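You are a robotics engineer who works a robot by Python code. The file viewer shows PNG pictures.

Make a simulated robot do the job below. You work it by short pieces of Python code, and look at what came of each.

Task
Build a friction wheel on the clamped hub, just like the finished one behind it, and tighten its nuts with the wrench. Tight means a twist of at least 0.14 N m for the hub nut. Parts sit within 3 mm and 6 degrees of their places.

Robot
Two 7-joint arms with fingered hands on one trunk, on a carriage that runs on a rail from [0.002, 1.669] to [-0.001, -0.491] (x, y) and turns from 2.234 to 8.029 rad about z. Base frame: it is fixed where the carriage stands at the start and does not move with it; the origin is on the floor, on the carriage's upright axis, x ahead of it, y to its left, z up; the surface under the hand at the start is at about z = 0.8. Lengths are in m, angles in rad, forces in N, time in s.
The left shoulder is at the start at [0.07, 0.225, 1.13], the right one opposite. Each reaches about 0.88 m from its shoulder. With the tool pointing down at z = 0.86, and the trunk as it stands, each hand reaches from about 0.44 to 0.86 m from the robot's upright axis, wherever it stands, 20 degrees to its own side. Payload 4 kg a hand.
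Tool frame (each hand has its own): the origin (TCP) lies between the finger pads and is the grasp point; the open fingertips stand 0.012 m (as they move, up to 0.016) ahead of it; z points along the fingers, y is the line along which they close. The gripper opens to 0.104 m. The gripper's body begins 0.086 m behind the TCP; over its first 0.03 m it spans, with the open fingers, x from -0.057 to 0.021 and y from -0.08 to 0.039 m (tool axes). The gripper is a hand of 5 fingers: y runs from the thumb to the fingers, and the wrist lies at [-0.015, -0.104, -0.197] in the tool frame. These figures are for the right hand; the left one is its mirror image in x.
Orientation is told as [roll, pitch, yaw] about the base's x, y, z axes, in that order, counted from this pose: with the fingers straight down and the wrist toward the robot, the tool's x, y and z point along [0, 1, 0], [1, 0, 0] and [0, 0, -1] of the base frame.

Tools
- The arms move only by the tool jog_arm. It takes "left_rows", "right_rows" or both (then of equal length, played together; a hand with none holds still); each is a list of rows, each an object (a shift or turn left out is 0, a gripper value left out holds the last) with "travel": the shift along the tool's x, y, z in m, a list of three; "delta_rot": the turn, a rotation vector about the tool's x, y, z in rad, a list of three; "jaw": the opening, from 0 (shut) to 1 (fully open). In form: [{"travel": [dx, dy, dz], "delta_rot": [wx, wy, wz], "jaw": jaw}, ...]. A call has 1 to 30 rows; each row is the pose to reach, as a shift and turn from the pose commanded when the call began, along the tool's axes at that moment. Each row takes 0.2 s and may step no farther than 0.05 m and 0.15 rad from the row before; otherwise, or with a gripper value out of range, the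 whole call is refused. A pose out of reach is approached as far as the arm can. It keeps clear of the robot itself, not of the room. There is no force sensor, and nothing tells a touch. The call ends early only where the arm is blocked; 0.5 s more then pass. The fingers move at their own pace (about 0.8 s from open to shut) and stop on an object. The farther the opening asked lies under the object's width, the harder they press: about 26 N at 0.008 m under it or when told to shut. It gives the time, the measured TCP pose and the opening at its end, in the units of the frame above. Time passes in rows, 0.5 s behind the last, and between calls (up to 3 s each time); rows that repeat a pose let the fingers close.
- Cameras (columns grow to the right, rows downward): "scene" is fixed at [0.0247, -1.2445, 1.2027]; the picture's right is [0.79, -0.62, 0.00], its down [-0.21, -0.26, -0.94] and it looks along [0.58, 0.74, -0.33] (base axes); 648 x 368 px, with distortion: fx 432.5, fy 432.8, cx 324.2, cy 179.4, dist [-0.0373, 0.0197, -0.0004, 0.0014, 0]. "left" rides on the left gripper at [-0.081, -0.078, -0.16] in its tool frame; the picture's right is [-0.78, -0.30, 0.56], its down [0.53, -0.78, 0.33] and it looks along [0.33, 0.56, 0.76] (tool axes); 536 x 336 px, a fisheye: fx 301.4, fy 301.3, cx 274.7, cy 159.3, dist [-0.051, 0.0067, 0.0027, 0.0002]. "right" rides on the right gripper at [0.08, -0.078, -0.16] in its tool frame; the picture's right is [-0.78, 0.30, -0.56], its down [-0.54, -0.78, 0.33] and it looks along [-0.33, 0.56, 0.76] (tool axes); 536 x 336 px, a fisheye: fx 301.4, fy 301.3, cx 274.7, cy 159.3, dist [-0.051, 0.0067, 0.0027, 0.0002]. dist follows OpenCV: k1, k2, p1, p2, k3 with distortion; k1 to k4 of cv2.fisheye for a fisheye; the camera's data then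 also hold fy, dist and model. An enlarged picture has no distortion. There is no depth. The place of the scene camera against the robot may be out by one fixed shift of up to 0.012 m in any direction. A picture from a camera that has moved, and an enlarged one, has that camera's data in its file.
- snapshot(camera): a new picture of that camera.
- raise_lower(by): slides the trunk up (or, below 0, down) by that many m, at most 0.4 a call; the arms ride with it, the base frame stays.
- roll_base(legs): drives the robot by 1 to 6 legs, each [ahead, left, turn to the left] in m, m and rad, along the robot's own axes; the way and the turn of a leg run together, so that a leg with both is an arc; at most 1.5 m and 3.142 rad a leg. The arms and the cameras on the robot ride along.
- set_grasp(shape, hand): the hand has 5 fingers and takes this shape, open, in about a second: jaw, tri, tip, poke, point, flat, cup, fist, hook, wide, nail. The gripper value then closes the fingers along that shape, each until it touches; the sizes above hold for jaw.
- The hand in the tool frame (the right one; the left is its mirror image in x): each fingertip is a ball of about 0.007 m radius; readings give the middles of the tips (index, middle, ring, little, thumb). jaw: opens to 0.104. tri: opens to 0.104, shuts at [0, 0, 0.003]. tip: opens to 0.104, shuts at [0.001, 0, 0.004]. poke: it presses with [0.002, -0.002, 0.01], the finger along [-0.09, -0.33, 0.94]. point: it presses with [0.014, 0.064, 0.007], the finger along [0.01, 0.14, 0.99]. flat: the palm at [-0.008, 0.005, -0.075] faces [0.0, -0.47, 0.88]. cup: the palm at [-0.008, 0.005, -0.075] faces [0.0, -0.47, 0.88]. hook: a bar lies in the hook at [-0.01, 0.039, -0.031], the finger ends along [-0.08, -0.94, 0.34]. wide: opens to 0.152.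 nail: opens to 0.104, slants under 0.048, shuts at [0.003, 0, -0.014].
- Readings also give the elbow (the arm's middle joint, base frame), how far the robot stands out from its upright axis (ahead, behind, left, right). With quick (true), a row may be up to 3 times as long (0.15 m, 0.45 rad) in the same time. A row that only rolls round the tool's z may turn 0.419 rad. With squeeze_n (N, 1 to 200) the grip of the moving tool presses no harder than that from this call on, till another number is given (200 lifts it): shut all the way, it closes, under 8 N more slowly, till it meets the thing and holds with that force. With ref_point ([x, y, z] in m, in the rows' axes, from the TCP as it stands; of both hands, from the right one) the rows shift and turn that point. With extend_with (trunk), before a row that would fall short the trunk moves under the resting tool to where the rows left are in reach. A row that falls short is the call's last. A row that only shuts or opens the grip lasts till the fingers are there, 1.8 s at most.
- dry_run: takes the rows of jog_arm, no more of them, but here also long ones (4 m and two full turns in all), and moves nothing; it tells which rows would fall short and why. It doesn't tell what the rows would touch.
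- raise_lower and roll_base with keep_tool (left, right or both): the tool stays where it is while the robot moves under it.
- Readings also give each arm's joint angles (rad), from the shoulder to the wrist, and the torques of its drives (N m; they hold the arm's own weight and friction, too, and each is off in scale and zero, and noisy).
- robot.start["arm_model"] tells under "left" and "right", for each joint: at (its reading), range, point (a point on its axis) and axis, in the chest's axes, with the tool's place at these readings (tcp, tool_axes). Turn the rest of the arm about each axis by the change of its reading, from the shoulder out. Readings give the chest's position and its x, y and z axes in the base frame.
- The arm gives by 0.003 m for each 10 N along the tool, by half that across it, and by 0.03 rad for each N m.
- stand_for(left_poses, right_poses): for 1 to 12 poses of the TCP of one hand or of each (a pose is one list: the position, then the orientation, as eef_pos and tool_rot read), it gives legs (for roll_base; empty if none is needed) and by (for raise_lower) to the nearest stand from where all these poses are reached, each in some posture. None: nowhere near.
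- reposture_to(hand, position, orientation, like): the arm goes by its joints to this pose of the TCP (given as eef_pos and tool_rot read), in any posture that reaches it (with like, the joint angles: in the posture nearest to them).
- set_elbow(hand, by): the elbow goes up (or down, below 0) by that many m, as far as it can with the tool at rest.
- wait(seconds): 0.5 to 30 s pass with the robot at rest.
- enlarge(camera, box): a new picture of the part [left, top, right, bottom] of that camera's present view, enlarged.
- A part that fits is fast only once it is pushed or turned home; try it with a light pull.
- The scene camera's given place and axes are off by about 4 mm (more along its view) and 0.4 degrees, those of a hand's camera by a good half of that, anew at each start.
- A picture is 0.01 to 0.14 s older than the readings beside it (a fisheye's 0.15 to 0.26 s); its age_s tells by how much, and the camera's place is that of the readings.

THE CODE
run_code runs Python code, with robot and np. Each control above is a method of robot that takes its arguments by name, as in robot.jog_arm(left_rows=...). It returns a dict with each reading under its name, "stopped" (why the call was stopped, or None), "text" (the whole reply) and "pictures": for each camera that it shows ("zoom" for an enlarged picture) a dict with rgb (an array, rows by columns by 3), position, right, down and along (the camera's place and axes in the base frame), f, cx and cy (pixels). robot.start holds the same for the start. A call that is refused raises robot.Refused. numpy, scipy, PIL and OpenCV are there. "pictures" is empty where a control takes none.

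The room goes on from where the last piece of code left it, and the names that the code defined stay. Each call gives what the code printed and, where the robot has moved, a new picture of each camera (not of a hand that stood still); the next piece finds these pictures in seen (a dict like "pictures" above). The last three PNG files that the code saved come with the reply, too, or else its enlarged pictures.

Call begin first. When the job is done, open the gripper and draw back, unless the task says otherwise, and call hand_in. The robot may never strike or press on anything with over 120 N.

Request:
begin()

```text
The code runs in /workdir/runs/start0.
time: 0.0
left_eef_pos: [0.6237, -0.027, 1.1368]
left_tool_rot: [0.0, 0.0, -0.001]
left_opening: 0.1037
left_shape: jaw
left_fingertips: [[-0.0062, 0.0579, 0.0021], [0.0108, 0.0589, 0.0047], [0.0279, 0.0604, 0.001], [0.0424, 0.0578, -0.0187], [0.0005, -0.0591, 0.0015]]
left_joint angles: [1.56, 0.023, -0.871, 1.309, 0.707, -1.902, 0.887]
left_joint torques: [16.68, -0.83, 10.72, 4.11, -0.26, 0.84, 0.02]
left_elbow: [0.4105, 0.2156, 1.141]
right_eef_pos: [0.3519, -0.4876, 1.0573]
right_tool_rot: [-0.001, 0.001, -0.001]
right_opening: 0.1035
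right_shape: jaw
right_fingertips: [[0.006, 0.0576, 0.0024], [-0.0108, 0.0596, 0.0041], [-0.028, 0.0586, 0.0004], [-0.0427, 0.0571, -0.0193], [-0.0004, -0.0586, 0.0024]]
right_joint angles: [-0.187, 1.126, 1.04, 2.142, 1.4, -1.857, 0.183]
right_joint torques: [4.22, 14.49, 4.28, -0.12, -0.1, 0.84, -0.05]
right_elbow: [0.0542, -0.5386, 1.0003]
trunk travel left (down, up): [-0.625, 0.315]
robot x, y, heading: [0.0002, -0.0006, -0.002]
stands out: [0.701, 0.228, 1.889, 0.711]
chest position: [-0.0007, 0.0001, 1.1302]
chest axes: [[1.0, 0.0, 0.0], [0.0, 1.0, 0.0], [0.0, 0.0, 1.0]]
at 0 s; pictures: scene, right, left
```

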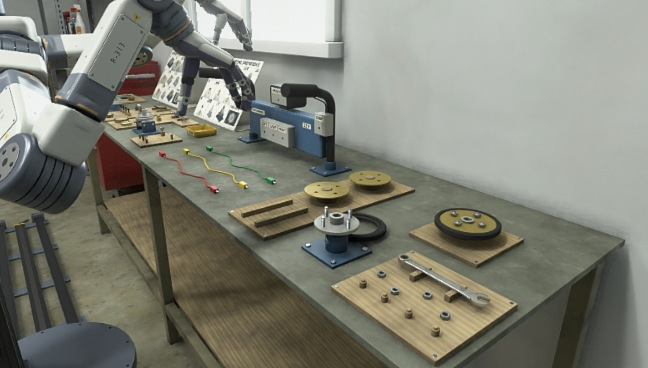

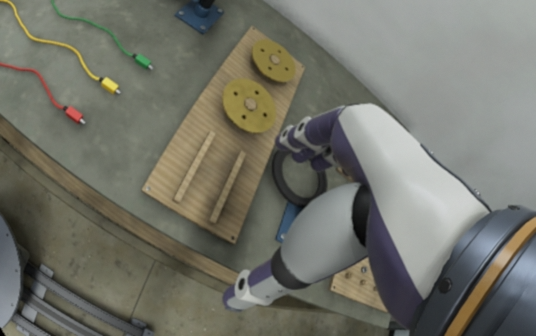

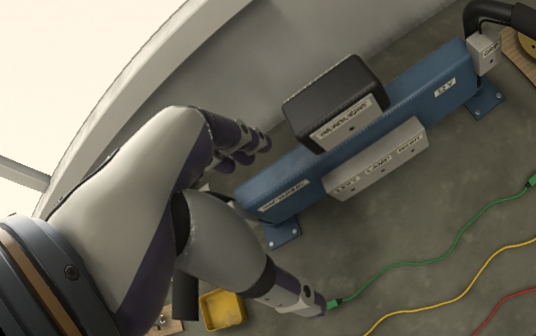

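```python
import json
print({k:v for k,v in robot.start.items() if k not in('pictures','text')})
for k,p in robot.start['pictures'].items():
    print(k,{a:b for a,b in p.items() if a!='rgb'})
r=robot.enlarge(camera='scene',box=[280,185,400,275])
r=robot.enlarge(camera='scene',box=[400,190,530,275])
r=robot.enlarge(camera='scene',box=[325,245,525,368])
```

```text
{'stopped': None, 'time': 0.0, 'left_eef_pos': [0.6237, -0.027, 1.1368], 'left_tool_rot': [0.0, 0.0, -0.001], 'left_opening': 0.1037, 'left_shape': 'jaw', 'left_fingertips': [[-0.0062, 0.0579, 0.0021], [0.0108, 0.0589, 0.0047], [0.0279, 0.0604, 0.001], [0.0424, 0.0578, -0.0187], [0.0005, -0.0591, 0.0015]], 'left_joint angles': [1.56, 0.023, -0.871, 1.309, 0.707, -1.902, 0.887], 'left_joint torques': [16.68, -0.83, 10.72, 4.11, -0.26, 0.84, 0.02], 'left_elbow': [0.4105, 0.2156, 1.141], 'right_eef_pos': [0.3519, -0.4876, 1.0573], 'right_tool_rot': [-0.001, 0.001, -0.001], 'right_opening': 0.1035, 'right_shape': 'jaw', 'right_fingertips': [[0.006, 0.0576, 0.0024], [-0.0108, 0.0596, 0.0041], [-0.028, 0.0586, 0.0004], [-0.0427, 0.0571, -0.0193], [-0.0004, -0.0586, 0.0024]], 'right_joint angles': [-0.187, 1.126, 1.04, 2.142, 1.4, -1.857, 0.183], 'right_joint torques': [4.22, 14.49, 4.28, -0.12, -0.1, 0.84, -0.05], 'right_elbow': [0.0542, -0.5386, 1.0003], 'trunk travel left (down, up)': [-0.625, 0.315], 'robot x, y, heading': [0.0002, -0.0006, -0.002], 'stands out': [0.701, 0.228, 1.889, 0.711], 'chest position': [-0.0007, 0.0001, 1.1302], 'chest axes': [[1.0, 0.0, 0.0], [0.0, 1.0, 0.0], [0.0, 0.0, 1.0]], 'arm_model': {'left': {'at': [1.5605, 0.02286, -0.87074, 1.3083, 0.70773, -1.90171, 0.88628], 'range': [[-1.15192, 2.96706], [-0.40143, 2.56563], [-2.56563, 2.56563], [0.03491, 2.51327], [-2.86234, 2.86234], [-2.00713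, 2.00713], [-3.00197, 3.00197]], 'point': [[0.07, 0.155, 0.0], [0.07, 0.225, 0.0], [0.1719, 0.2273, -0.001], [0.4104, 0.2175, 0.0094], [0.4585, 0.1469, 0.0693], [0.52, -0.0125, 0.204], [0.5531, -0.0125, 0.1601]], 'axis': [[0.0, -1.0, 0.0], [0.0103, 0.0, 0.9999], [-0.9997, -0.0229, 0.0103], [0.0069, -0.644, -0.765], [-0.2827, 0.7325, -0.6193], [-0.6183, -0.6327, -0.4662], [-0.6017, -0.0005, 0.7987]], 'slides': [False, False, False, False, False, False, False], 'tcp': [0.6244, -0.0274, 0.0067], 'tool_axes': [[-0.0008, 1.0, 0.0001], [1.0, 0.0008, -0.0001], [-0.0001, 0.0001, -1.0]]}, 'right': {'at': [-0.1864, 1.12591, 1.04091, 2.14065, 1.40045, -1.8579, 0.18274], 'range': [[-1.15192, 2.96706], [-0.40143, 2.56563], [-2.56563, 2.56563], [0.03491, 2.51327], [-2.86234, 2.86234], [-2.00713, 2.00713], [-3.00197, 3.00197]], 'point': [[0.07, -0.155, 0.0], [0.07, -0.225, 0.0], [0.0618, -0.3171, -0.0431], [0.0557, -0.5393, -0.1304], [0.1209, -0.5407, -0.049], [0.2477, -0.5027, 0.1238], [0.2808, -0.5027, 0.0798]], 'axis': [[0.0, -1.0, 0.0], [-0.9827, 0.0, 0.1854], [-0.0798, -0.9027, -0.4229], [-0.7633, -0.2175, 0.6083], [0.5828, 0.1744, 0.7937], [0.1453, -0.9833, 0.1094], [0.6018, 0.0001, -0.7986]], 'slides': [False, False, False, False, False, False, False], 'tcp': [0.3522, -0.4877, -0.0735], 'tool_axes': [[-0.0002, 1.0, 0.0], [1.0, 0.0002, 0.0], [0.0, 0.0, -1.0]]}}}
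scene {'position': array([ 0.0247, -1.2445,  1.2027]), 'right': array([ 0.7869, -0.617 ,  0.    ]), 'down': array([-0.2053, -0.2618, -0.943 ]), 'along': array([ 0.5819,  0.7421, -0.3327]), 'f': 432.5, 'cx': 324.2, 'cy': 179.4, 'fy': 432.8, 'dist': array([-0.0373,  0.0197, -0.0004,  0.0014,  0.    ]), 'model': 'radial', 'age_s': 0.066}
right {'position': array([ 0.2734, -0.4062,  1.2162]), 'right': array([ 0.2951, -0.7761,  0.5572]), 'down': array([-0.7767, -0.5345, -0.3332]), 'along': array([ 0.5564, -0.3344, -0.7605]), 'f': 301.4, 'cx': 274.7, 'cy': 159.3, 'fy': 301.3, 'dist': array([-0.051 ,  0.0067,  0.0027,  0.0002]), 'model': 'fisheye', 'age_s': 0.239}
left {'position': array([ 0.5462, -0.1093,  1.2975]), 'right': array([-0.2954, -0.7761, -0.5571]), 'down': array([-0.7772,  0.5343, -0.3323]), 'along': array([ 0.5556,  0.3349, -0.761 ]), 'f': 301.4, 'cx': 274.7, 'cy': 159.3, 'fy': 301.3, 'dist': array([-0.051 ,  0.0067,  0.0027,  0.0002]), 'model': 'fisheye', 'age_s': 0.24}
at 0 s; pictures: 002_zoom.png, 003_zoom.png, 004_zoom.png
```

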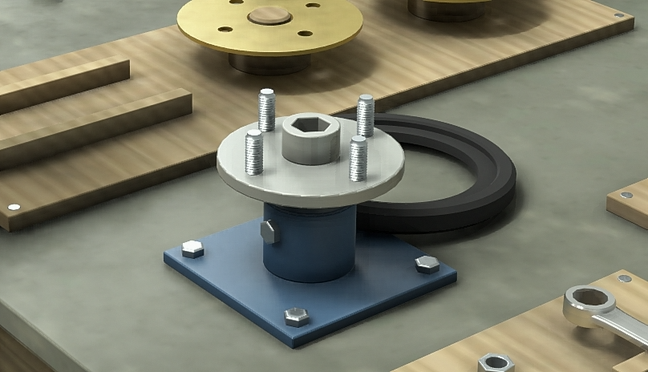

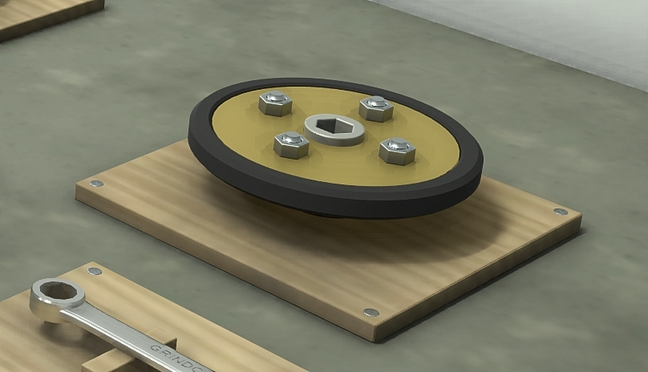

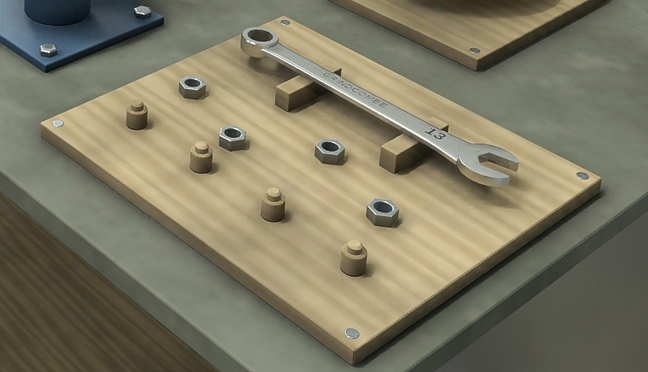

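```python
r=robot.enlarge(camera='scene',box=[295,160,403,222])
r=robot.enlarge(camera='scene',box=[420,195,520,252])
r=robot.enlarge(camera='right',box=[200,20,350,220])
```

```text
at 0 s; pictures: 005_zoom.png, 006_zoom.png, 007_zoom.png
```

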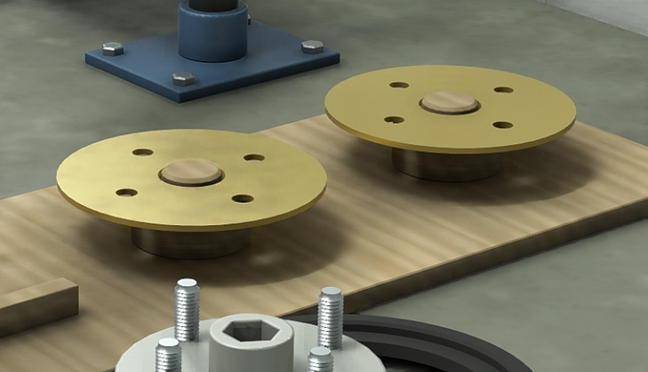

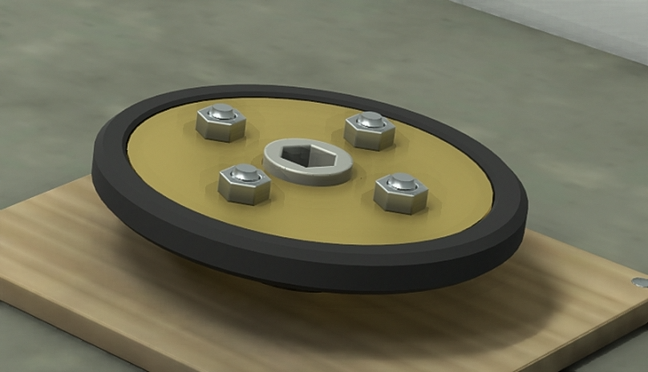

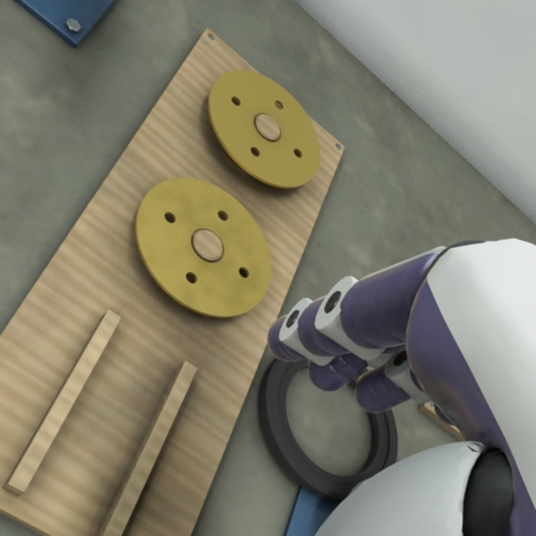

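```python
import cv2, os
from scipy.spatial.transform import Rotation as Rot
from scipy.optimize import least_squares
from PIL import Image
np.set_printoptions(precision=4,suppress=True,linewidth=160)
def camR(p): return np.array([p['right'],p['down'],p['along']],float).T
def camRo(p):
    U,s,Vt=np.linalg.svd(camR(p)); return U@Vt
def Kof(p): return np.array([[p['f'],0,p['cx']],[0,p.get('fy',p['f']),p['cy']],[0,0,1.]])
def rays(p,uv):
    uv=np.array(uv,float).reshape(-1,1,2)
    m=p.get('model')
    if m=='fisheye': n=cv2.fisheye.undistortPoints(uv,Kof(p),np.array(p['dist'],float))
    elif m=='radial': n=cv2.undistortPoints(uv,Kof(p),np.array(p['dist'],float))
    else: n=(uv-[p['cx'],p['cy']])/[p['f'],p.get('fy',p['f'])]
    n=n.reshape(-1,2); d=np.c_[n,np.ones(len(n))]@camRo(p).T
    return d/np.linalg.norm(d,axis=1,keepdims=True)
def onz(p,uv,z):
    d=rays(p,uv); o=np.array(p['position']); t=(z-o[2])/d[:,2]
    return (o+d*t[:,None]).squeeze()
def proj(p,X):
    X=np.array(X,float).reshape(-1,3); c=(X-p['position'])@camRo(p)
    m=p.get('model')
    if m=='fisheye': return cv2.fisheye.projectPoints(c.reshape(-1,1,3),np.zeros(3),np.zeros(3),Kof(p),np.array(p['dist'],float))[0].reshape(-1,2)
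    if m=='radial': return cv2.projectPoints(c,np.zeros(3),np.zeros(3),Kof(p),np.array(p['dist'],float))[0].reshape(-1,2)
    return c[:,:2]/c[:,2:]*[p['f'],p.get('fy',p['f'])]+[p['cx'],p['cy']]
def tri(obs):
    A=np.zeros((3,3));b=np.zeros(3);L=[]
    for p,uv in obs:
        d=rays(p,uv)[0];M=np.eye(3)-np.outer(d,d);A+=M;b+=M@p['position'];L.append((M,p['position']))
    X=np.linalg.solve(A,b)
    return X,[round(float(np.linalg.norm(M@(X-o))),4) for M,o in L]
def zoom(cam,box): return robot.enlarge(camera=cam,box=[int(b) for b in box])['pictures']['zoom']
zA=zoom('scene',[295,160,403,222]); zB=zoom('right',[200,20,350,220]); zH=zoom('scene',[280,185,400,275])
print({a:b for a,b in zA.items() if a!='rgb'}, zA['rgb'].shape)
print({a:b for a,b in zB.items() if a!='rgb'}, zB['rgb'].shape)
print('disc1',tri([(zA,(191,171)),(zB,(208,244))]))
print('disc2',tri([(zA,(449,101)),(zB,(268,127))]))
S0=robot.start['pictures']['scene']
for n,uv,z in [('hubbase',(295,349),0.8),('hb',(163,262),0.8),('hb',(457,280),0.8),('hubtop',(311,125),0.88),('ring',(415,172),0.81)]:
    print(n,onz(zH,uv,z))
for n,uv in [('nb',(434,364)),('nb',(331,289)),('nb',(518,307)),('model',(476,266)),('table corner',(625,241))]:
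    print(n,onz(S0,uv,0.8))
print(os.listdir('.'))
```

```text
{'position': array([ 0.0247, -1.2445,  1.2027]), 'right': array([ 0.7869, -0.617 ,  0.    ]), 'down': array([-0.2053, -0.2618, -0.943 ]), 'along': array([ 0.5819,  0.7421, -0.3327]), 'f': 2591.7, 'cx': 175.1, 'cy': 116.3, 'age_s': 0.066} (372, 648, 3)
{'position': array([ 0.2734, -0.4062,  1.2162]), 'right': array([ 0.2951, -0.7761,  0.5572]), 'down': array([-0.7767, -0.5345, -0.3332]), 'along': array([ 0.5564, -0.3344, -0.7605]), 'f': 735.5, 'cx': 266.8, 'cy': 381.3, 'age_s': 0.239} (536, 536, 3)
disc1 (array([ 0.619 , -0.4943,  0.8405]), [0.0021, 0.0021])
disc2 (array([ 0.7589, -0.4951,  0.8398]), [0.0022, 0.0022])
hubbase [ 0.447 -0.731  0.8  ]
hb [ 0.447  -0.6336  0.8   ]
hb [ 0.543  -0.7306  0.8   ]
hubtop [ 0.4863 -0.6931  0.88  ]
ring [ 0.5909 -0.6503  0.81  ]
nb [ 0.4037 -0.9871  0.8   ]
nb [ 0.4063 -0.7758  0.8   ]
nb [ 0.6001 -0.9912  0.8   ]
model [ 0.6553 -0.8806  0.8   ]
table corner [ 0.9746 -1.0123  0.8   ]
['now.json', '.link', '.new', '.mark', '.shown', 'printed.txt', 'pics']
at 0 s; pictures: 008_zoom.png, 009_zoom.png, 010_zoom.png
```

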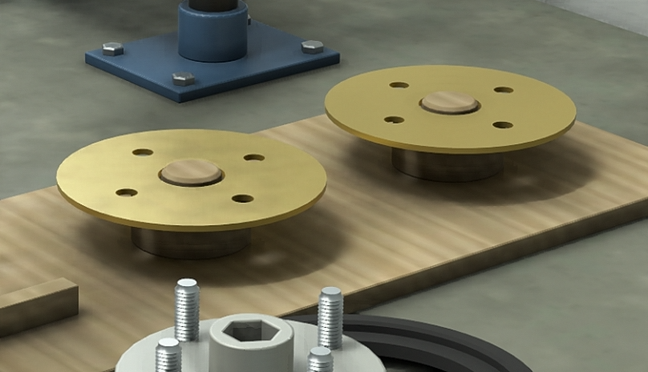

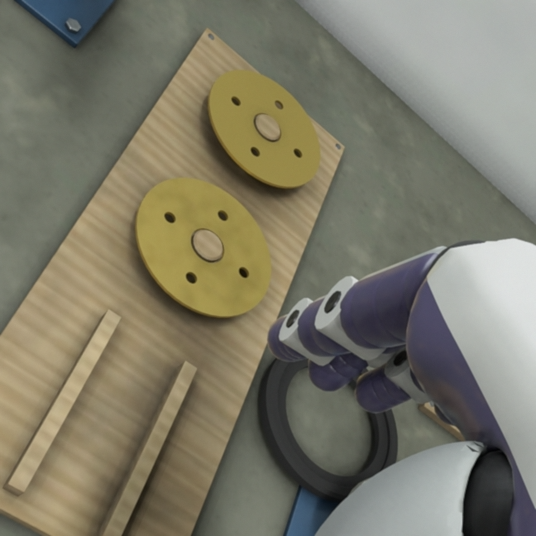

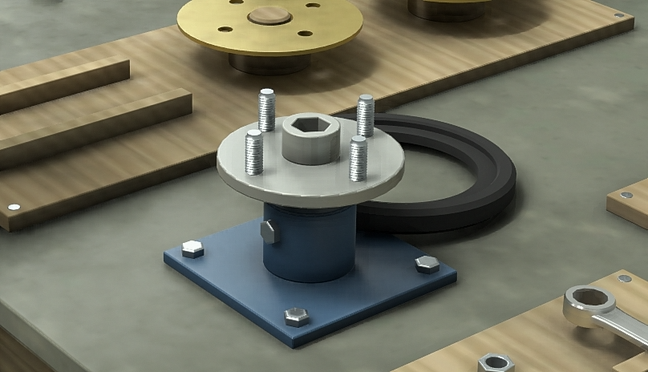

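```python
R0=np.array([[0,1,0],[1,0,0],[0,0,-1.]]).T
def Rof(rpy): return Rot.from_euler('xyz',rpy).as_matrix()@R0
def rpyof(R): return Rot.from_matrix(R@R0.T).as_euler('xyz')
poses=[[0.495,-0.683,0.88,0,0,y] for y in (-1.2,-0.6,0,0.6,1.2)]
print(robot.stand_for(right_poses=poses)['text'])
poses=[[0.495,-0.683,0.88,0,0,0],[0.46,-0.95,0.82,0,0,0],[0.76,-0.495,0.84,0,0,0],[0.54,-0.88,0.83,0,0,0]]
print(robot.stand_for(right_poses=poses)['text'])
r=robot.dry_run(right_rows=[{'travel':[0,0.15,0.1]},{'travel':[0,0.15,0.1],'delta_rot':[0,0,1.5]},{'travel':[0,0.15,0.1],'delta_rot':[0,0,-1.5]}])
print(r)
```

```text
legs: [[-0.0003, -0.2262, 0.0]]
by: 0.0
legs: [[-0.0004, -0.3012, 0.0], [0.0, 0.0, 0.262]]
by: 0.0
{'stopped': None, 'text': 'every row is in reach\nright fingertips at the last pose, as now bent (base frame): [[0.5, -0.429, 0.953], [0.517, -0.43, 0.952], [0.534, -0.431, 0.956], [0.549, -0.434, 0.975], [0.498, -0.547, 0.955]]', 'every row is in reach': '', 'right fingertips at the last pose, as now bent (base frame)': [[0.5, -0.429, 0.953], [0.517, -0.43, 0.952], [0.534, -0.431, 0.956], [0.549, -0.434, 0.975], [0.498, -0.547, 0.955]], 'pictures': {}}
at 0 s; pictures: scene
```

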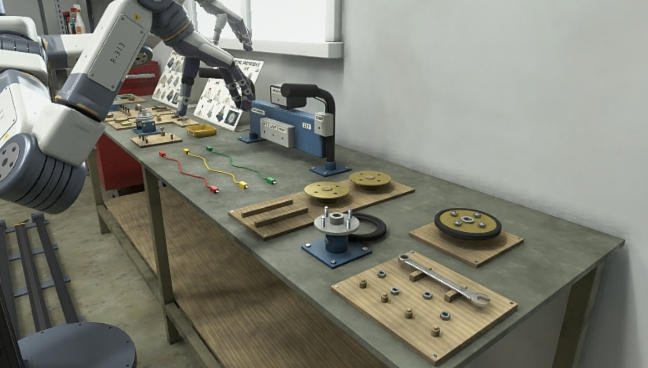

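```python
AM=robot.start['arm_model']
def fk(hand,q,full=False):
    m=AM[hand]; R=np.eye(3); t=np.zeros(3); pts=[];axs=[]
    for i in range(7):
        a=np.array(m['axis'][i]);a=a/np.linalg.norm(a);p=np.array(m['point'][i])
        pts.append(R@p+t);axs.append(R@a)
        Ri=Rot.from_rotvec(a*(q[i]-m['at'][i])).as_matrix()
        t=t+R@(p-Ri@p); R=R@Ri
    P=R@np.array(m['tcp'])+t; RT=R@np.array(m['tool_axes']).T
    return (P,RT,np.array(pts),np.array(axs)) if full else (P,RT)
def ik(hand,P,R,q0,margin=0.04,it=60):
    rg=np.array(AM[hand]['range']);lo=rg[:,0]+margin;hi=rg[:,1]-margin;q=np.clip(np.array(q0,float),lo,hi)
    for k in range(it):
        p,r,pts,ax=fk(hand,q,True)
        e=np.r_[P-p,0.3*Rot.from_matrix(R@r.T).as_rotvec()]
        if np.linalg.norm(e)<3e-4: return q,True
        J=np.vstack([np.cross(ax,p-pts).T,0.3*ax.T]); free=np.ones(7,bool)
        for _ in range(3):
            Jf=J*free; dq=Jf.T@np.linalg.solve(Jf@Jf.T+1e-4*np.eye(6),e)
            bad=((q<=lo)&(dq<0))|((q>=hi)&(dq>0))
            if not bad.any():break
            free&=~bad
        dq*=min(1,0.3/max(1e-9,abs(dq).max())); q=np.clip(q+dq,lo,hi)
    return q,False
def yawrange(hand,P,chest,head=0,q0=None):
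    Rc=Rot.from_euler('z',head).as_matrix(); Pc=Rc.T@(np.array(P)-chest)
    q,ok=ik(hand,Pc,Rof([0,0,0]),AM[hand]['at'] if q0 is None else q0,it=200)
    if not ok: return None
    out=[]
    for s in(-1,1):
        qq=q.copy();y=0
        while abs(y)<3.2:
            q2,ok=ik(hand,Pc,Rof([0,0,y+s*0.1]),qq)
            if not ok:break
            qq=q2;y+=s*0.1
        out.append(round(y+head,2))
    return out
for by in(-0.2,-0.3,-0.4,-0.49):
    for cz in (1.13,1.25,1.35):
        print(by,cz,[yawrange('right',P,np.array([0,by,cz])) for P in([0.495,-0.683,0.88],[0.46,-0.95,0.82],[0.76,-0.495,0.84],[0.54,-0.88,0.83])])
```

```text
-0.2 1.13 [[-2.7, 3.0], [-2.5, 0.3], None, [-2.3, 0.5]]
-0.2 1.25 [[-3.2, 2.9], [-2.2, 0], [-1.0, 0.5], [-2.1, 0.2]]
-0.2 1.35 [[-3.2, 2.4], None, None, None]
-0.3 1.13 [[-2.2, 3.2], [-3.2, 1.3], None, [-2.9, 1.3]]
-0.3 1.25 [[-3.2, 3.2], [-2.8, 0.9], [-0.9, 0.7], [-2.6, 1.0]]
-0.3 1.35 [[-3.2, 3.2], [-2.4, 0.4], None, [-2.1, 0.5]]
-0.4 1.13 [[-1.9, 3.2], [-3.2, 2.8], None, [-3.0, 2.8]]
-0.4 1.25 [[-1.9, 3.2], [-3.2, 2.5], [-0.6, 0.7], [-3.1, 1.8]]
-0.4 1.35 [[-3.2, 3.2], [-2.9, 1.3], None, [-2.5, 1.2]]
-0.49 1.13 [[-1.7, 3.2], [-2.4, 3.2], None, [-2.4, 3.2]]
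-0.49 1.25 [[-1.6, 3.2], [-3.2, 3.1], None, [-3.2, 3.0]]
-0.49 1.35 [[-2.1, 3.2], [-3.2, 2.7], None, [-2.8, 1.8]]
at 0 s; pictures: none, as the robot has not moved
```

```python
ST={}
def upd(r):
    global ST
    if 'right_eef_pos' in r: ST=r
    if r.get('stopped'): print('STOPPED:',r['stopped'])
    return r
def show(h='right'):
    print(h,'pos',ST[h+'_eef_pos'],'rot',ST[h+'_tool_rot'],'open',ST[h+'_opening'],'q',ST[h+'_joint angles'],'t',ST['time'])
r=upd(robot.raise_lower(by=0.10))
r=upd(robot.roll_base(legs=[[0,-0.30,0]]))
print(r['text'])
```

```text
time: 4.0
left_eef_pos: [0.6243, -0.3152, 1.2373]
left_tool_rot: [-0.002, 0.0, -0.001]
left_opening: 0.1037
left_shape: jaw
left_fingertips: [[-0.0062, 0.0579, 0.0021], [0.0108, 0.0589, 0.0047], [0.0279, 0.0604, 0.001], [0.0424, 0.0578, -0.0187], [0.0005, -0.0591, 0.0015]]
left_joint angles: [1.567, 0.023, -0.871, 1.304, 0.71, -1.902, 0.885]
left_joint torques: [16.33, -1.31, 10.68, 4.32, -0.18, 1.02, 0.08]
left_elbow: [0.4101, -0.0725, 1.2388]
right_eef_pos: [0.3507, -0.7766, 1.1582]
right_tool_rot: [-0.003, 0.001, -0.003]
right_opening: 0.1035
right_shape: jaw
right_fingertips: [[0.006, 0.0576, 0.0024], [-0.0108, 0.0596, 0.0041], [-0.028, 0.0586, 0.0004], [-0.0427, 0.0571, -0.0193], [-0.0004, -0.0586, 0.0024]]
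right_joint angles: [-0.187, 1.133, 1.045, 2.138, 1.407, -1.859, 0.187]
right_joint torques: [3.98, 14.65, 4.11, -0.49, -0.31, 0.8, -0.01]
right_elbow: [0.0548, -0.8278, 1.0997]
trunk travel left (down, up): [-0.723, 0.217]
robot x, y, heading: [-0.0023, -0.2903, -0.001]
stands out: [0.701, 0.228, 2.18, 0.602]
chest position: [-0.0004, -0.2894, 1.2272]
chest axes: [[1.0, -0.0017, 0.0], [0.0017, 1.0, -0.0025], [0.0, 0.0025, 1.0]]
at 4 s; pictures: scene, right, left
```

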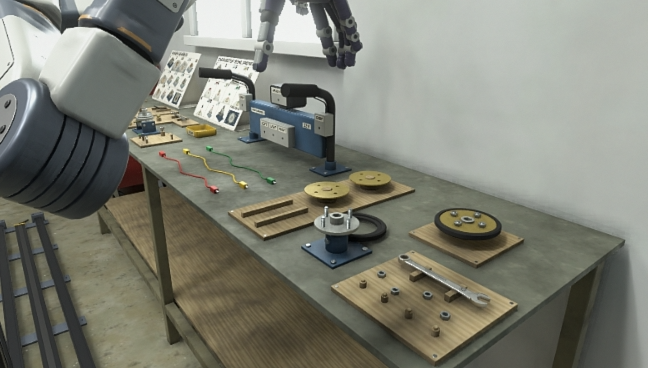

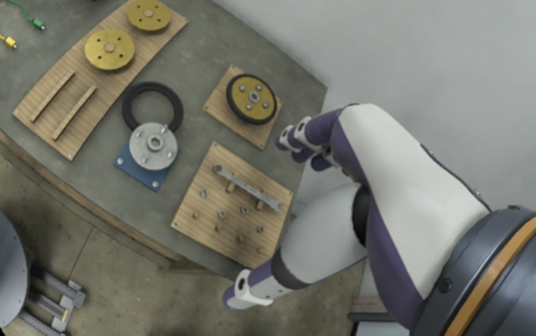

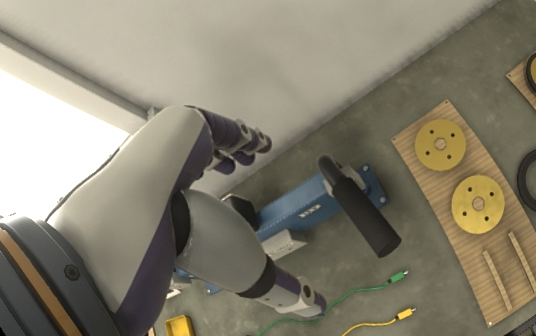

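```python
CMD={}
def meas(h='right'): return np.array(ST[h+'_eef_pos'],float),Rof(ST[h+'_tool_rot'])
def sync(h): CMD[h]=meas(h)
sync('left');sync('right')
def rows_for(h,poses,jaws=None):
    P0,Rr=CMD[h]; rows=[]
    for i,(P,R) in enumerate(poses):
        row={'travel':[float(v) for v in Rr.T@(P-P0)],'delta_rot':[float(v) for v in Rot.from_matrix(Rr.T@R).as_rotvec()]}
        if jaws is not None and jaws[i] is not None: row['jaw']=float(jaws[i])
        rows.append(row)
    return rows
def play(h,poses,jaws=None,**kw):
    r=None
    i=0
    while i<len(poses):
        # keep the total turn of one call under ~2.8 rad
        j=i
        while j<len(poses) and j-i<30 and (j==i or np.linalg.norm(Rot.from_matrix(CMD[h][1].T@poses[j][1]).as_rotvec())<2.7): j+=1
        r=upd(robot.jog_arm(**{h+'_rows':rows_for(h,poses[i:j],None if jaws is None else jaws[i:j])},**kw))
        CMD[h]=(np.array(poses[j-1][0]),np.array(poses[j-1][1]))
        if r.get('stopped'):
            sync(h); return r
        i=j
    return r
def interp(A,B,step=0.03,rstep=0.12):
    (P0,Ra),(P1,Rb)=A,B
    w=Rot.from_matrix(Ra.T@Rb).as_rotvec()
    n=int(max(1,np.ceil(np.linalg.norm(P1-P0)/step),np.ceil(np.linalg.norm(w)/rstep)))
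    return [(P0+(P1-P0)*k/n,Ra@Rot.from_rotvec(w*k/n).as_matrix()) for k in range(1,n+1)]
def goto(h,P=None,R=None,jaw=None,step=0.03,rstep=0.12,**kw):
    P=CMD[h][0] if P is None else np.array(P,float)
    R=CMD[h][1] if R is None else (Rof(R) if np.shape(R)==(3,) else R)
    ps=interp(CMD[h],(P,R),step,rstep)
    return play(h,ps,[jaw]*len(ps),**kw)
def dry(h,wps):
    ps=[(np.array(P,float),Rof(R) if np.shape(R)==(3,) else R) for P,R in wps]
    return robot.dry_run(**{h+'_rows':rows_for(h,ps)})['text']
def err(h='right'):
    P,R=meas(h); return (P-CMD[h][0])*1000,Rot.from_matrix(R@CMD[h][1].T).as_rotvec()
def snap(cam): return robot.snapshot(camera=cam)['pictures'][cam]
def zoomat(cam,X,half=45,p=None):
    p=p or snap(cam); u,v=proj(p,X)[0]; H,W=p['rgb'].shape[:2]
    hx=half; hy=half if cam!='scene' else half*0.57
    l=int(np.clip(u-hx,0,W-2*hx)); t=int(np.clip(v-hy,0,H-2*hy))
    return zoom(cam,[l,t,l+2*hx,t+2*hy])
V={}
V['r0']=snap('right')
V['r0h']=zoom('right',[105,75,215,195]); V['r0n']=zoom('right',[170,140,300,270]); V['r0m']=zoom('right',[205,55,295,145])
```

```text
at 4 s; pictures: 019_zoom.png, 020_zoom.png, 021_zoom.png
```

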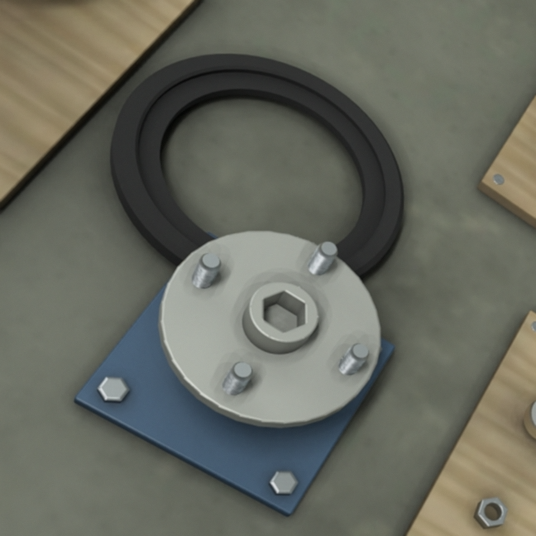

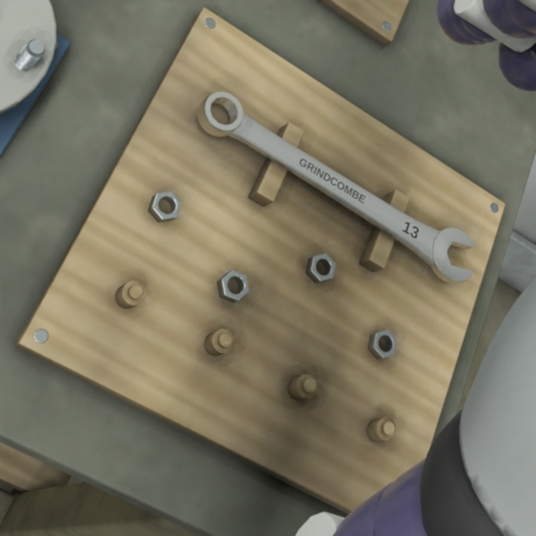

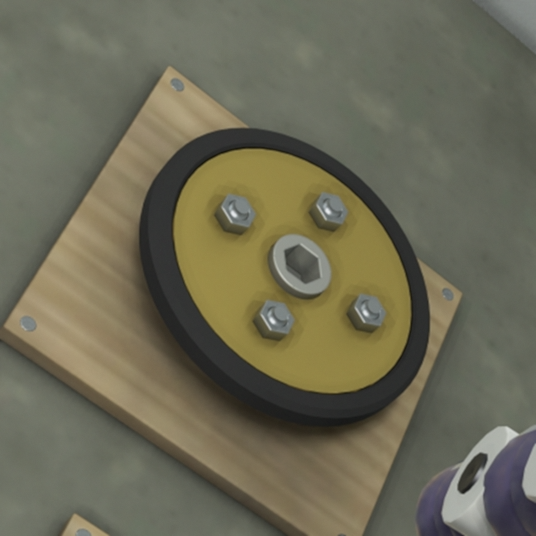

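```python
HUB=np.array([0.495,-0.683,0.87])
CAMT={'right':np.array([0.08,-0.078,-0.16]),'left':np.array([-0.081,-0.078,-0.16])}
def viewpose(X,yaw,off=(0.03,-0.02),z=0.97,h='right'):
    # camera stands so that X lies off (ahead, left) from straight under it, in yawed axes
    R=Rof([0,0,yaw]); o=Rot.from_euler('z',yaw).apply([off[0],off[1],0])
    P=np.array(X)-o-R@CAMT[h]; P[2]=z
    return P,R
P,R=viewpose(HUB,0,(0.06,0.0),0.96)
print(P,dry('right',[(P,R)]))
goto('right',P,R); show(); print(err())
V['r1']=snap('right'); V['r1h']=zoomat('right',HUB,70,V['r1'])
```

```text
[ 0.513 -0.763  0.96 ] every row is in reach
right fingertips at the last pose, as now bent (base frame): [[0.571, -0.758, 0.956], [0.573, -0.775, 0.955], [0.573, -0.792, 0.959], [0.571, -0.807, 0.978], [0.454, -0.765, 0.957]]
right pos [0.5128, -0.7653, 0.9575] rot [0.0, 0.005, -0.001] open 0.1036 q [0.054, 1.222, 0.014, 1.826, 1.089, -1.098, 0.264] t 6.2
(array([-0.2, -2.3, -2.5]), array([ 0.   ,  0.005, -0.001]))
at 6 s; pictures: scene, right, left, 025_zoom.png
```

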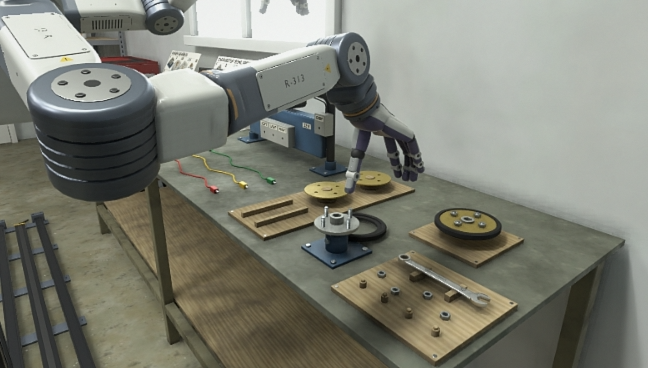

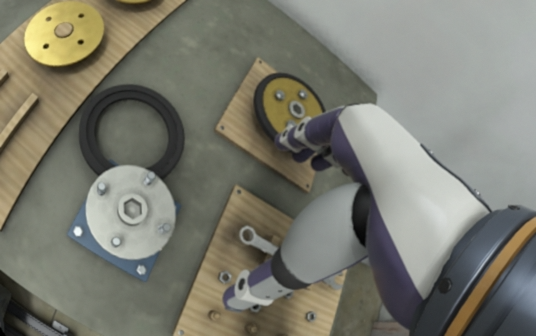

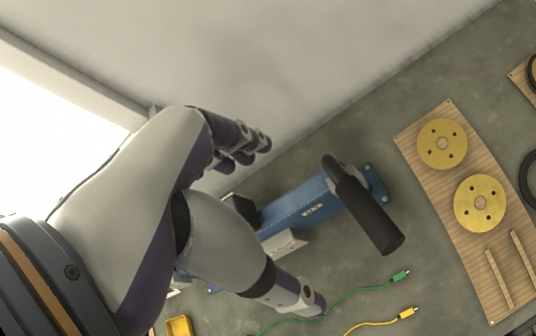

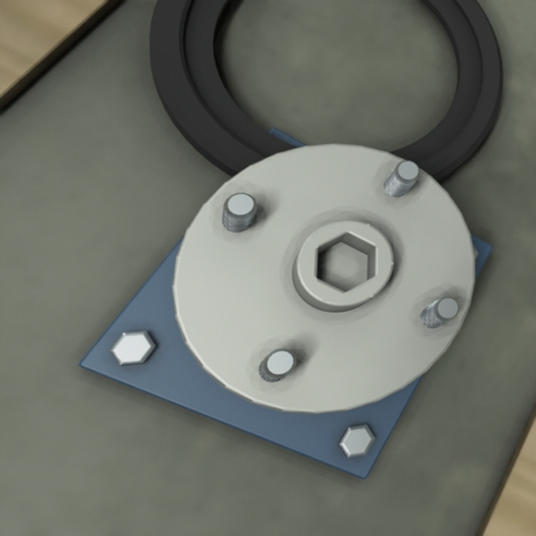

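```python
sync('right')
CAL=[]
def grab(X,half=70,cam='right'):
    p=snap(cam); z=zoomat(cam,X,half,p); z['tcp']=meas(cam); z['cmd']=CMD[cam]; z['full']=p
    return z
z=V['r1h']; z['tcp']=meas(); z['full']=V['r1']; z['cmd']=CMD['right']; CAL.append(z)
plan=[(0.7,(0.06,0.0),0.96),(1.4,(0.06,0.0),0.96),(0.7,(0.16,0.02),0.96),(0,(0.17,0.03),0.96),(-0.7,(0.06,0.0),0.96),(-1.4,(0.06,0.0),0.96),(-0.7,(0.16,0.02),0.96),(0,(0.0,-0.03),0.96)]
wps=[viewpose(HUB,*a) for a in plan]
print(dry('right',wps))
```

```text
every row is in reach
right fingertips at the last pose, as now bent (base frame): [[0.632, -0.726, 0.959], [0.633, -0.743, 0.958], [0.633, -0.76, 0.962], [0.631, -0.775, 0.981], [0.515, -0.732, 0.959]]
at 6 s; pictures: scene
```

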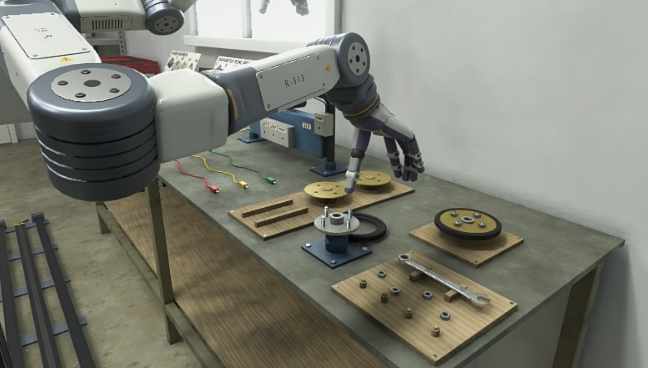

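```python
for P,R in wps:
    r=goto('right',P,R)
    if r.get('stopped'): break
    upd(robot.wait(seconds=0.5))
    print(err(),ST['right_joint angles'],ST['chest position'])
    CAL.append(grab(HUB))
def sheet(ims,name,cols=3,size=None):
    ims=[np.asarray(i) for i in ims]
    if size: ims=[cv2.resize(i,size,interpolation=cv2.INTER_AREA) for i in ims]
    h=max(i.shape[0] for i in ims);w=max(i.shape[1] for i in ims);n=len(ims);rows=(n+cols-1)//cols
    S=np.zeros((rows*h,cols*w,3),np.uint8)
    for k,i in enumerate(ims): S[k//cols*h:k//cols*h+i.shape[0],k%cols*w:k%cols*w+i.shape[1]]=i
    Image.fromarray(S).save(name)
sheet([c['rgb'] for c in CAL],'cal.png')
```

```text
(array([0.0954, 1.4915, 1.6   ]), array([ 0.003 , -0.0066,  0.001 ])) [0.531, 1.033, -0.253, 1.471, 1.457, -1.309, -0.661] [-0.0007, -0.2905, 1.2289]
(array([0.1046, 0.4593, 2.9   ]), array([ 0.0011, -0.0053,  0.003 ])) [0.866, 0.819, -0.442, 1.152, 1.543, -1.702, -1.304] [-0.0006, -0.2904, 1.2289]
(array([ 2.2953, -0.9899,  1.    ]), array([ 0.0008, -0.0072,  0.002 ])) [0.227, 1.241, -0.054, 1.435, 1.705, -1.255, -0.864] [-0.0006, -0.2897, 1.2262]
(array([ 1.6,  1.7, -0.6]), array([-0.   , -0.004,  0.   ])) [-0.586, 1.014, 0.744, 2.049, 1.141, -1.19, 0.077] [-0.0008, -0.2896, 1.2262]
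(array([ 1.3703, -0.2167, -0.1   ]), array([ 0.0007, -0.0085,  0.004 ])) [-0.075, 1.251, 0.035, 2.121, 0.672, -1.454, 1.204] [-0.0004, -0.2907, 1.2287]
(array([ 0.2766, -0.1645,  0.3   ]), array([-0.0001, -0.0051,  0.003 ])) [0.611, 1.234, -0.724, 2.189, 0.73, -2.012, 2.058] [-0.0003, -0.2916, 1.229]
(array([0.0388, 0.9584, 0.4   ]), array([ 0.0014, -0.0077,  0.003 ])) [0.414, 1.768, -0.817, 2.464, 0.674, -1.225, 1.773] [-0.0004, -0.2916, 1.229]
(array([0. , 0.3, 2. ]), array([ 0.001, -0.008,  0.006])) [0.654, 1.225, -0.639, 1.696, 1.086, -1.028, 0.372] [-0.0001, -0.2917, 1.229]
at 24 s; pictures: scene, right, cal.png
```

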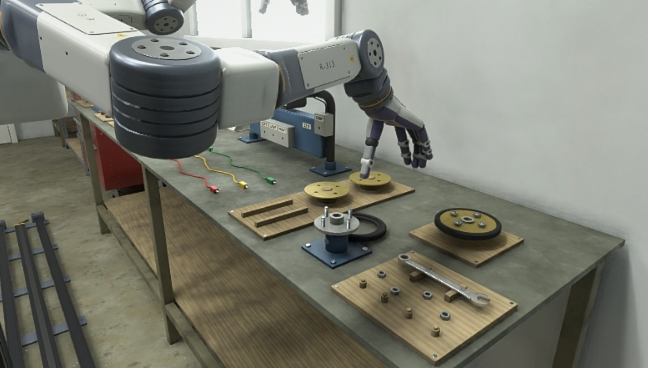

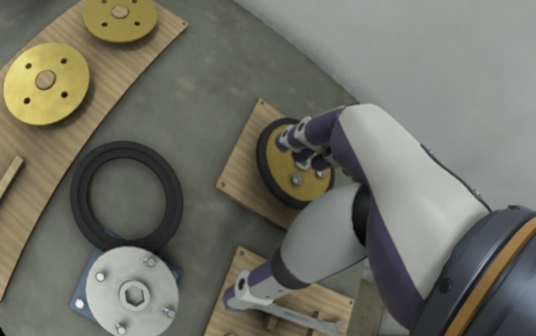

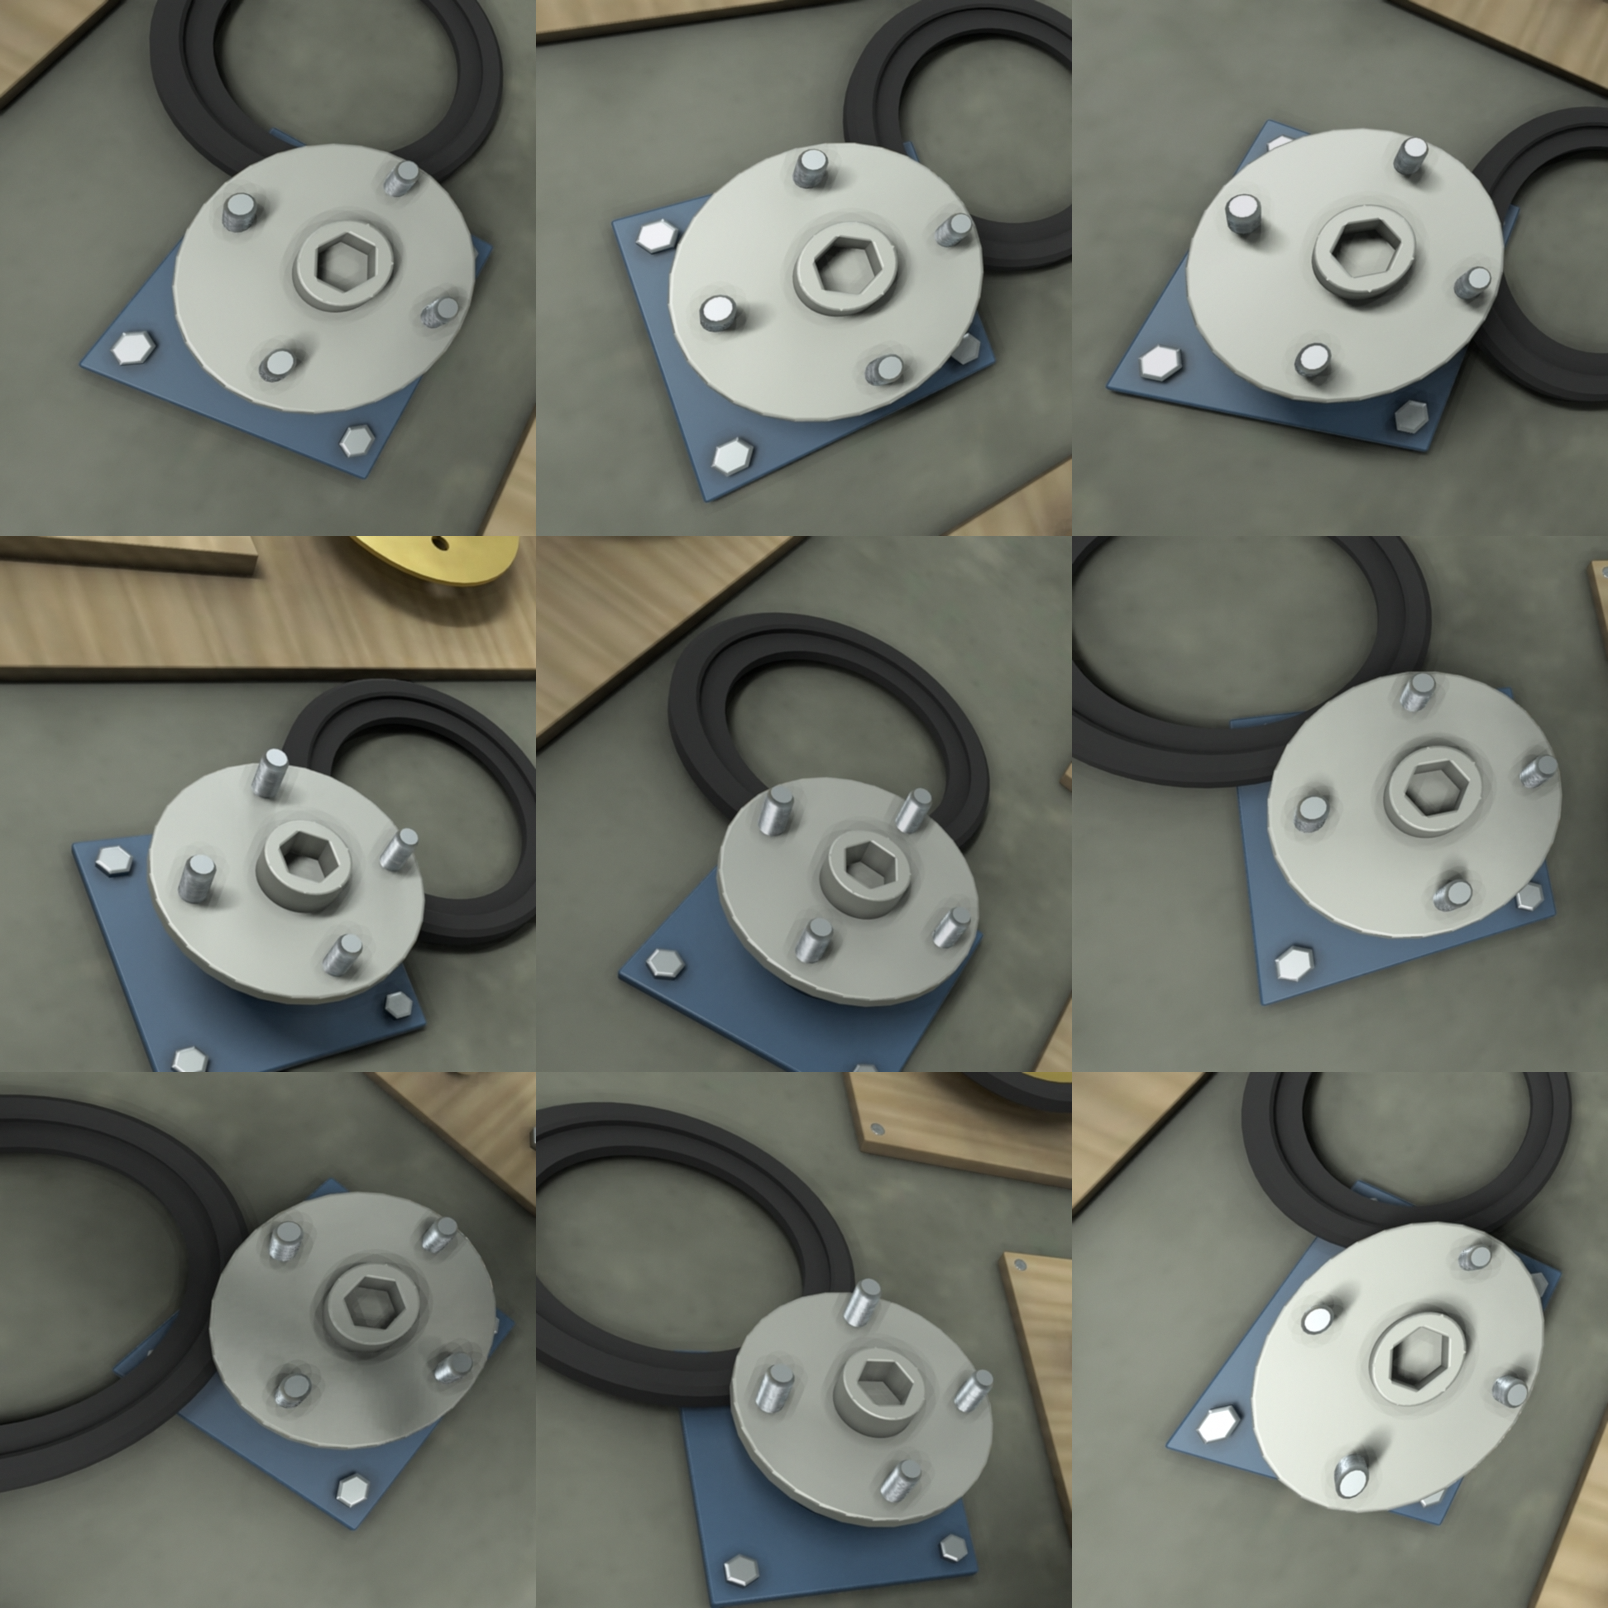

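```python
OBS=[{'A':(240,205),'B':(408,170),'C':(447,307),'D':(281,362),'NL':(132,347),'NR':(356,441)},
{'A':(813,159),'B':(960,223),'C':(890,367),'D':(718,308),'NL':(657,235),'NR':(732,456)},
{'A':(1415,147),'B':(1479,278),'C':(1314,356),'D':(1243,207),'NR':(1161,362),'FR':(1412,416)},
{'A':(277,758),'B':(407,836),'C':(350,943),'D':(201,864),'NL':(114,859),'NR':(189,1060),'FR':(399,1004)},
{'A':(781,796),'B':(921,796),'C':(960,916),'D':(820,927),'NL':(665,963)},
{'A':(1313,807),'B':(1422,684),'C':(1546,766),'D':(1459,892),'NL':(1295,963)},
{'A':(296,1386),'B':(288,1233),'C':(446,1227),'D':(460,1363),'NL':(352,1489)},
{'A':(781,1373),'B':(869,1287),'C':(983,1378),'D':(909,1468),'NL':(741,1569),'NR':(953,1547)},
{'A':(1317,1320),'B':(1480,1257),'C':(1517,1393),'D':(1353,1483),'NL':(1217,1423)}]
OBS=[{k:(u-536*(i%3),v-536*(i//3)) for k,(u,v) in o.items()} for i,o in enumerate(OBS)]
names=['A','B','C','D','NL','NR','FR']
X0={}
for n in names:
    X0[n],e=tri([(CAL[i],o[n]) for i,o in enumerate(OBS) if n in o]); print(n,X0[n],e)
def adj(p,he,dv=None):
    q=dict(p); R=camRo(p); pos=np.array(p['position'])+R@he[:3]; R=R@Rot.from_rotvec(he[3:6]).as_matrix()
    if dv is not None: pos=pos+dv[:3]; R=Rot.from_rotvec(dv[3:6]).as_matrix()@R
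    q['position']=pos; q['right'],q['down'],q['along']=R.T; return q
def resid(x):
    he=x[:6]; X=x[6:6+21].reshape(7,3); dv=x[27:].reshape(-1,6); out=[]
    for i,o in enumerate(OBS):
        p=adj(CAL[i],he,dv[i])
        for n,uv in o.items(): out+=list((proj(p,X[names.index(n)])[0]-uv)/0.8)
        out+=list(dv[i,:3]/0.0004)+list(dv[i,3:]/0.001)
    out+=list(he[:3]/0.003)+list(he[3:]/0.005)
    return np.array(out)
x0=np.r_[np.zeros(6),np.concatenate([X0[n] for n in names]),np.zeros(6*len(OBS))]
s=least_squares(resid,x0,x_scale=0.001); x=s.x
cov=np.linalg.inv(s.jac.T@s.jac); sd=np.sqrt(np.diag(cov))
print('cost',2*s.cost,len(s.fun)-len(x)); print('he',x[:6],sd[:6])
XS=dict(zip(names,x[6:27].reshape(7,3)))
for i,n in enumerate(names): print(n,XS[n],sd[6+3*i:9+3*i])
print(x[27:].reshape(-1,6)*1000)
HE={'right':x[:6].copy()}
c=np.mean([XS[n] for n in 'ABCD'],0); print(c,[(round(np.linalg.norm((XS[n]-c)[:2]),5),round(np.degrees(np.arctan2(*(XS[n]-c)[[1,0]])),2)) for n in 'ABCD'])
for c_ in CAL:
    P,R=c_['tcp']; print(R.T@(c_['position']-P), Rot.from_matrix(R.T@camRo(c_)).as_rotvec(), c_['f'],c_['cx'],c_['cy'])
```

```text
A [ 0.4881 -0.6591  0.8806] [0.0021, 0.0011, 0.0008, 0.0011, 0.0005, 0.0002, 0.0013, 0.0004, 0.0013]
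B [ 0.5196 -0.6904  0.8806] [0.0022, 0.0008, 0.0006, 0.0012, 0.0002, 0.0004, 0.0012, 0.0005, 0.0011]
C [ 0.4882 -0.722   0.8801] [0.0026, 0.0007, 0.001, 0.0013, 0.0003, 0.0004, 0.0015, 0.0005, 0.0014]
D [ 0.4567 -0.6906  0.8803] [0.0027, 0.001, 0.0008, 0.0014, 0.0003, 0.0003, 0.0013, 0.0005, 0.001]
NL [ 0.451  -0.653   0.8117] [0.0028, 0.0015, 0.0015, 0.0005, 0.0008, 0.0016, 0.0005, 0.0015]
NR [ 0.4509 -0.7277  0.8119] [0.0027, 0.0011, 0.0009, 0.0016, 0.0006]
FR [ 0.5253 -0.7281  0.8106] [0.0007, 0.0007]
cost 78.58832495745233 81
he [-0.0006  0.0006  0.0001 -0.0035 -0.0002 -0.002 ] [0.0017 0.0011 0.0023 0.0021 0.0018 0.0022]
A [ 0.4877 -0.6591  0.877 ] [0.0003 0.0003 0.0031]
B [ 0.5195 -0.6908  0.8768] [0.0003 0.0003 0.0031]
C [ 0.4877 -0.7227  0.8767] [0.0003 0.0003 0.0031]
D [ 0.4559 -0.6909  0.877 ] [0.0003 0.0003 0.0031]
NL [ 0.4499 -0.653   0.8076] [0.0003 0.0003 0.0032]
NR [ 0.4497 -0.7287  0.8075] [0.0003 0.0003 0.0032]
FR [ 0.5257 -0.7289  0.8083] [0.0005 0.0004 0.0034]
[[-1.4977  0.0529  0.313  -0.0478  2.5028 -0.0953]
 [ 0.366  -0.0942 -0.4337 -0.2496 -0.8442  0.061 ]
 [ 0.1295  0.3372  0.1116  0.4505 -0.0252 -0.1717]
 [ 0.2475  0.4682  0.1113  0.8705 -0.5362  0.2301]
 [-0.0852 -0.099  -0.0239 -0.0271  0.1551 -0.1952]
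 [ 0.393  -0.1756  0.2503 -0.1206 -0.8695  0.012 ]
 [ 0.7831 -0.1552  0.0114 -0.1959 -1.1722  0.3679]
 [-0.4781 -0.057  -0.0765  0.0512  0.904  -0.276 ]
 [ 0.1418 -0.2773 -0.2634 -0.6807 -0.201   0.0529]]
[ 0.4877 -0.6909  0.8769] [(np.float64(0.03178), np.float64(90.02)), (np.float64(0.03182), np.float64(0.15)), (np.float64(0.03183), np.float64(-89.99)), (np.float64(0.03182), np.float64(-179.94))]
[ 0.0806 -0.0792 -0.159 ] [-0.6749  0.6751  2.5065] 741.9 732.7 127.4
[ 0.0818 -0.0787 -0.1599] [-0.6718  0.6738  2.507 ] 744.7 725.4 106.8
[ 0.0802 -0.0776 -0.1594] [-0.6703  0.6742  2.5069] 734.7 730.7 111.2
[ 0.081  -0.0781 -0.1594] [-0.6748  0.672   2.506 ] 846.7 659.8 461.6
[ 0.0799 -0.0776 -0.1591] [-0.6736  0.6726  2.5064] 828.5 656.8 498.8
[ 0.0812 -0.0788 -0.1587] [-0.6761  0.6691  2.5055] 743.8 727.8 113.7
[ 0.0791 -0.079  -0.161 ] [-0.6749  0.6732  2.506 ] 739.2 731.9 120.8
[ 0.0797 -0.0773 -0.1595] [-0.6708  0.6716  2.5062] 861.2 650.1 459.6
[ 0.081  -0.078  -0.1583] [-0.674   0.673   2.5076] 628.5 698.6 -57.9
at 24 s; pictures: none, as the robot has not moved
```

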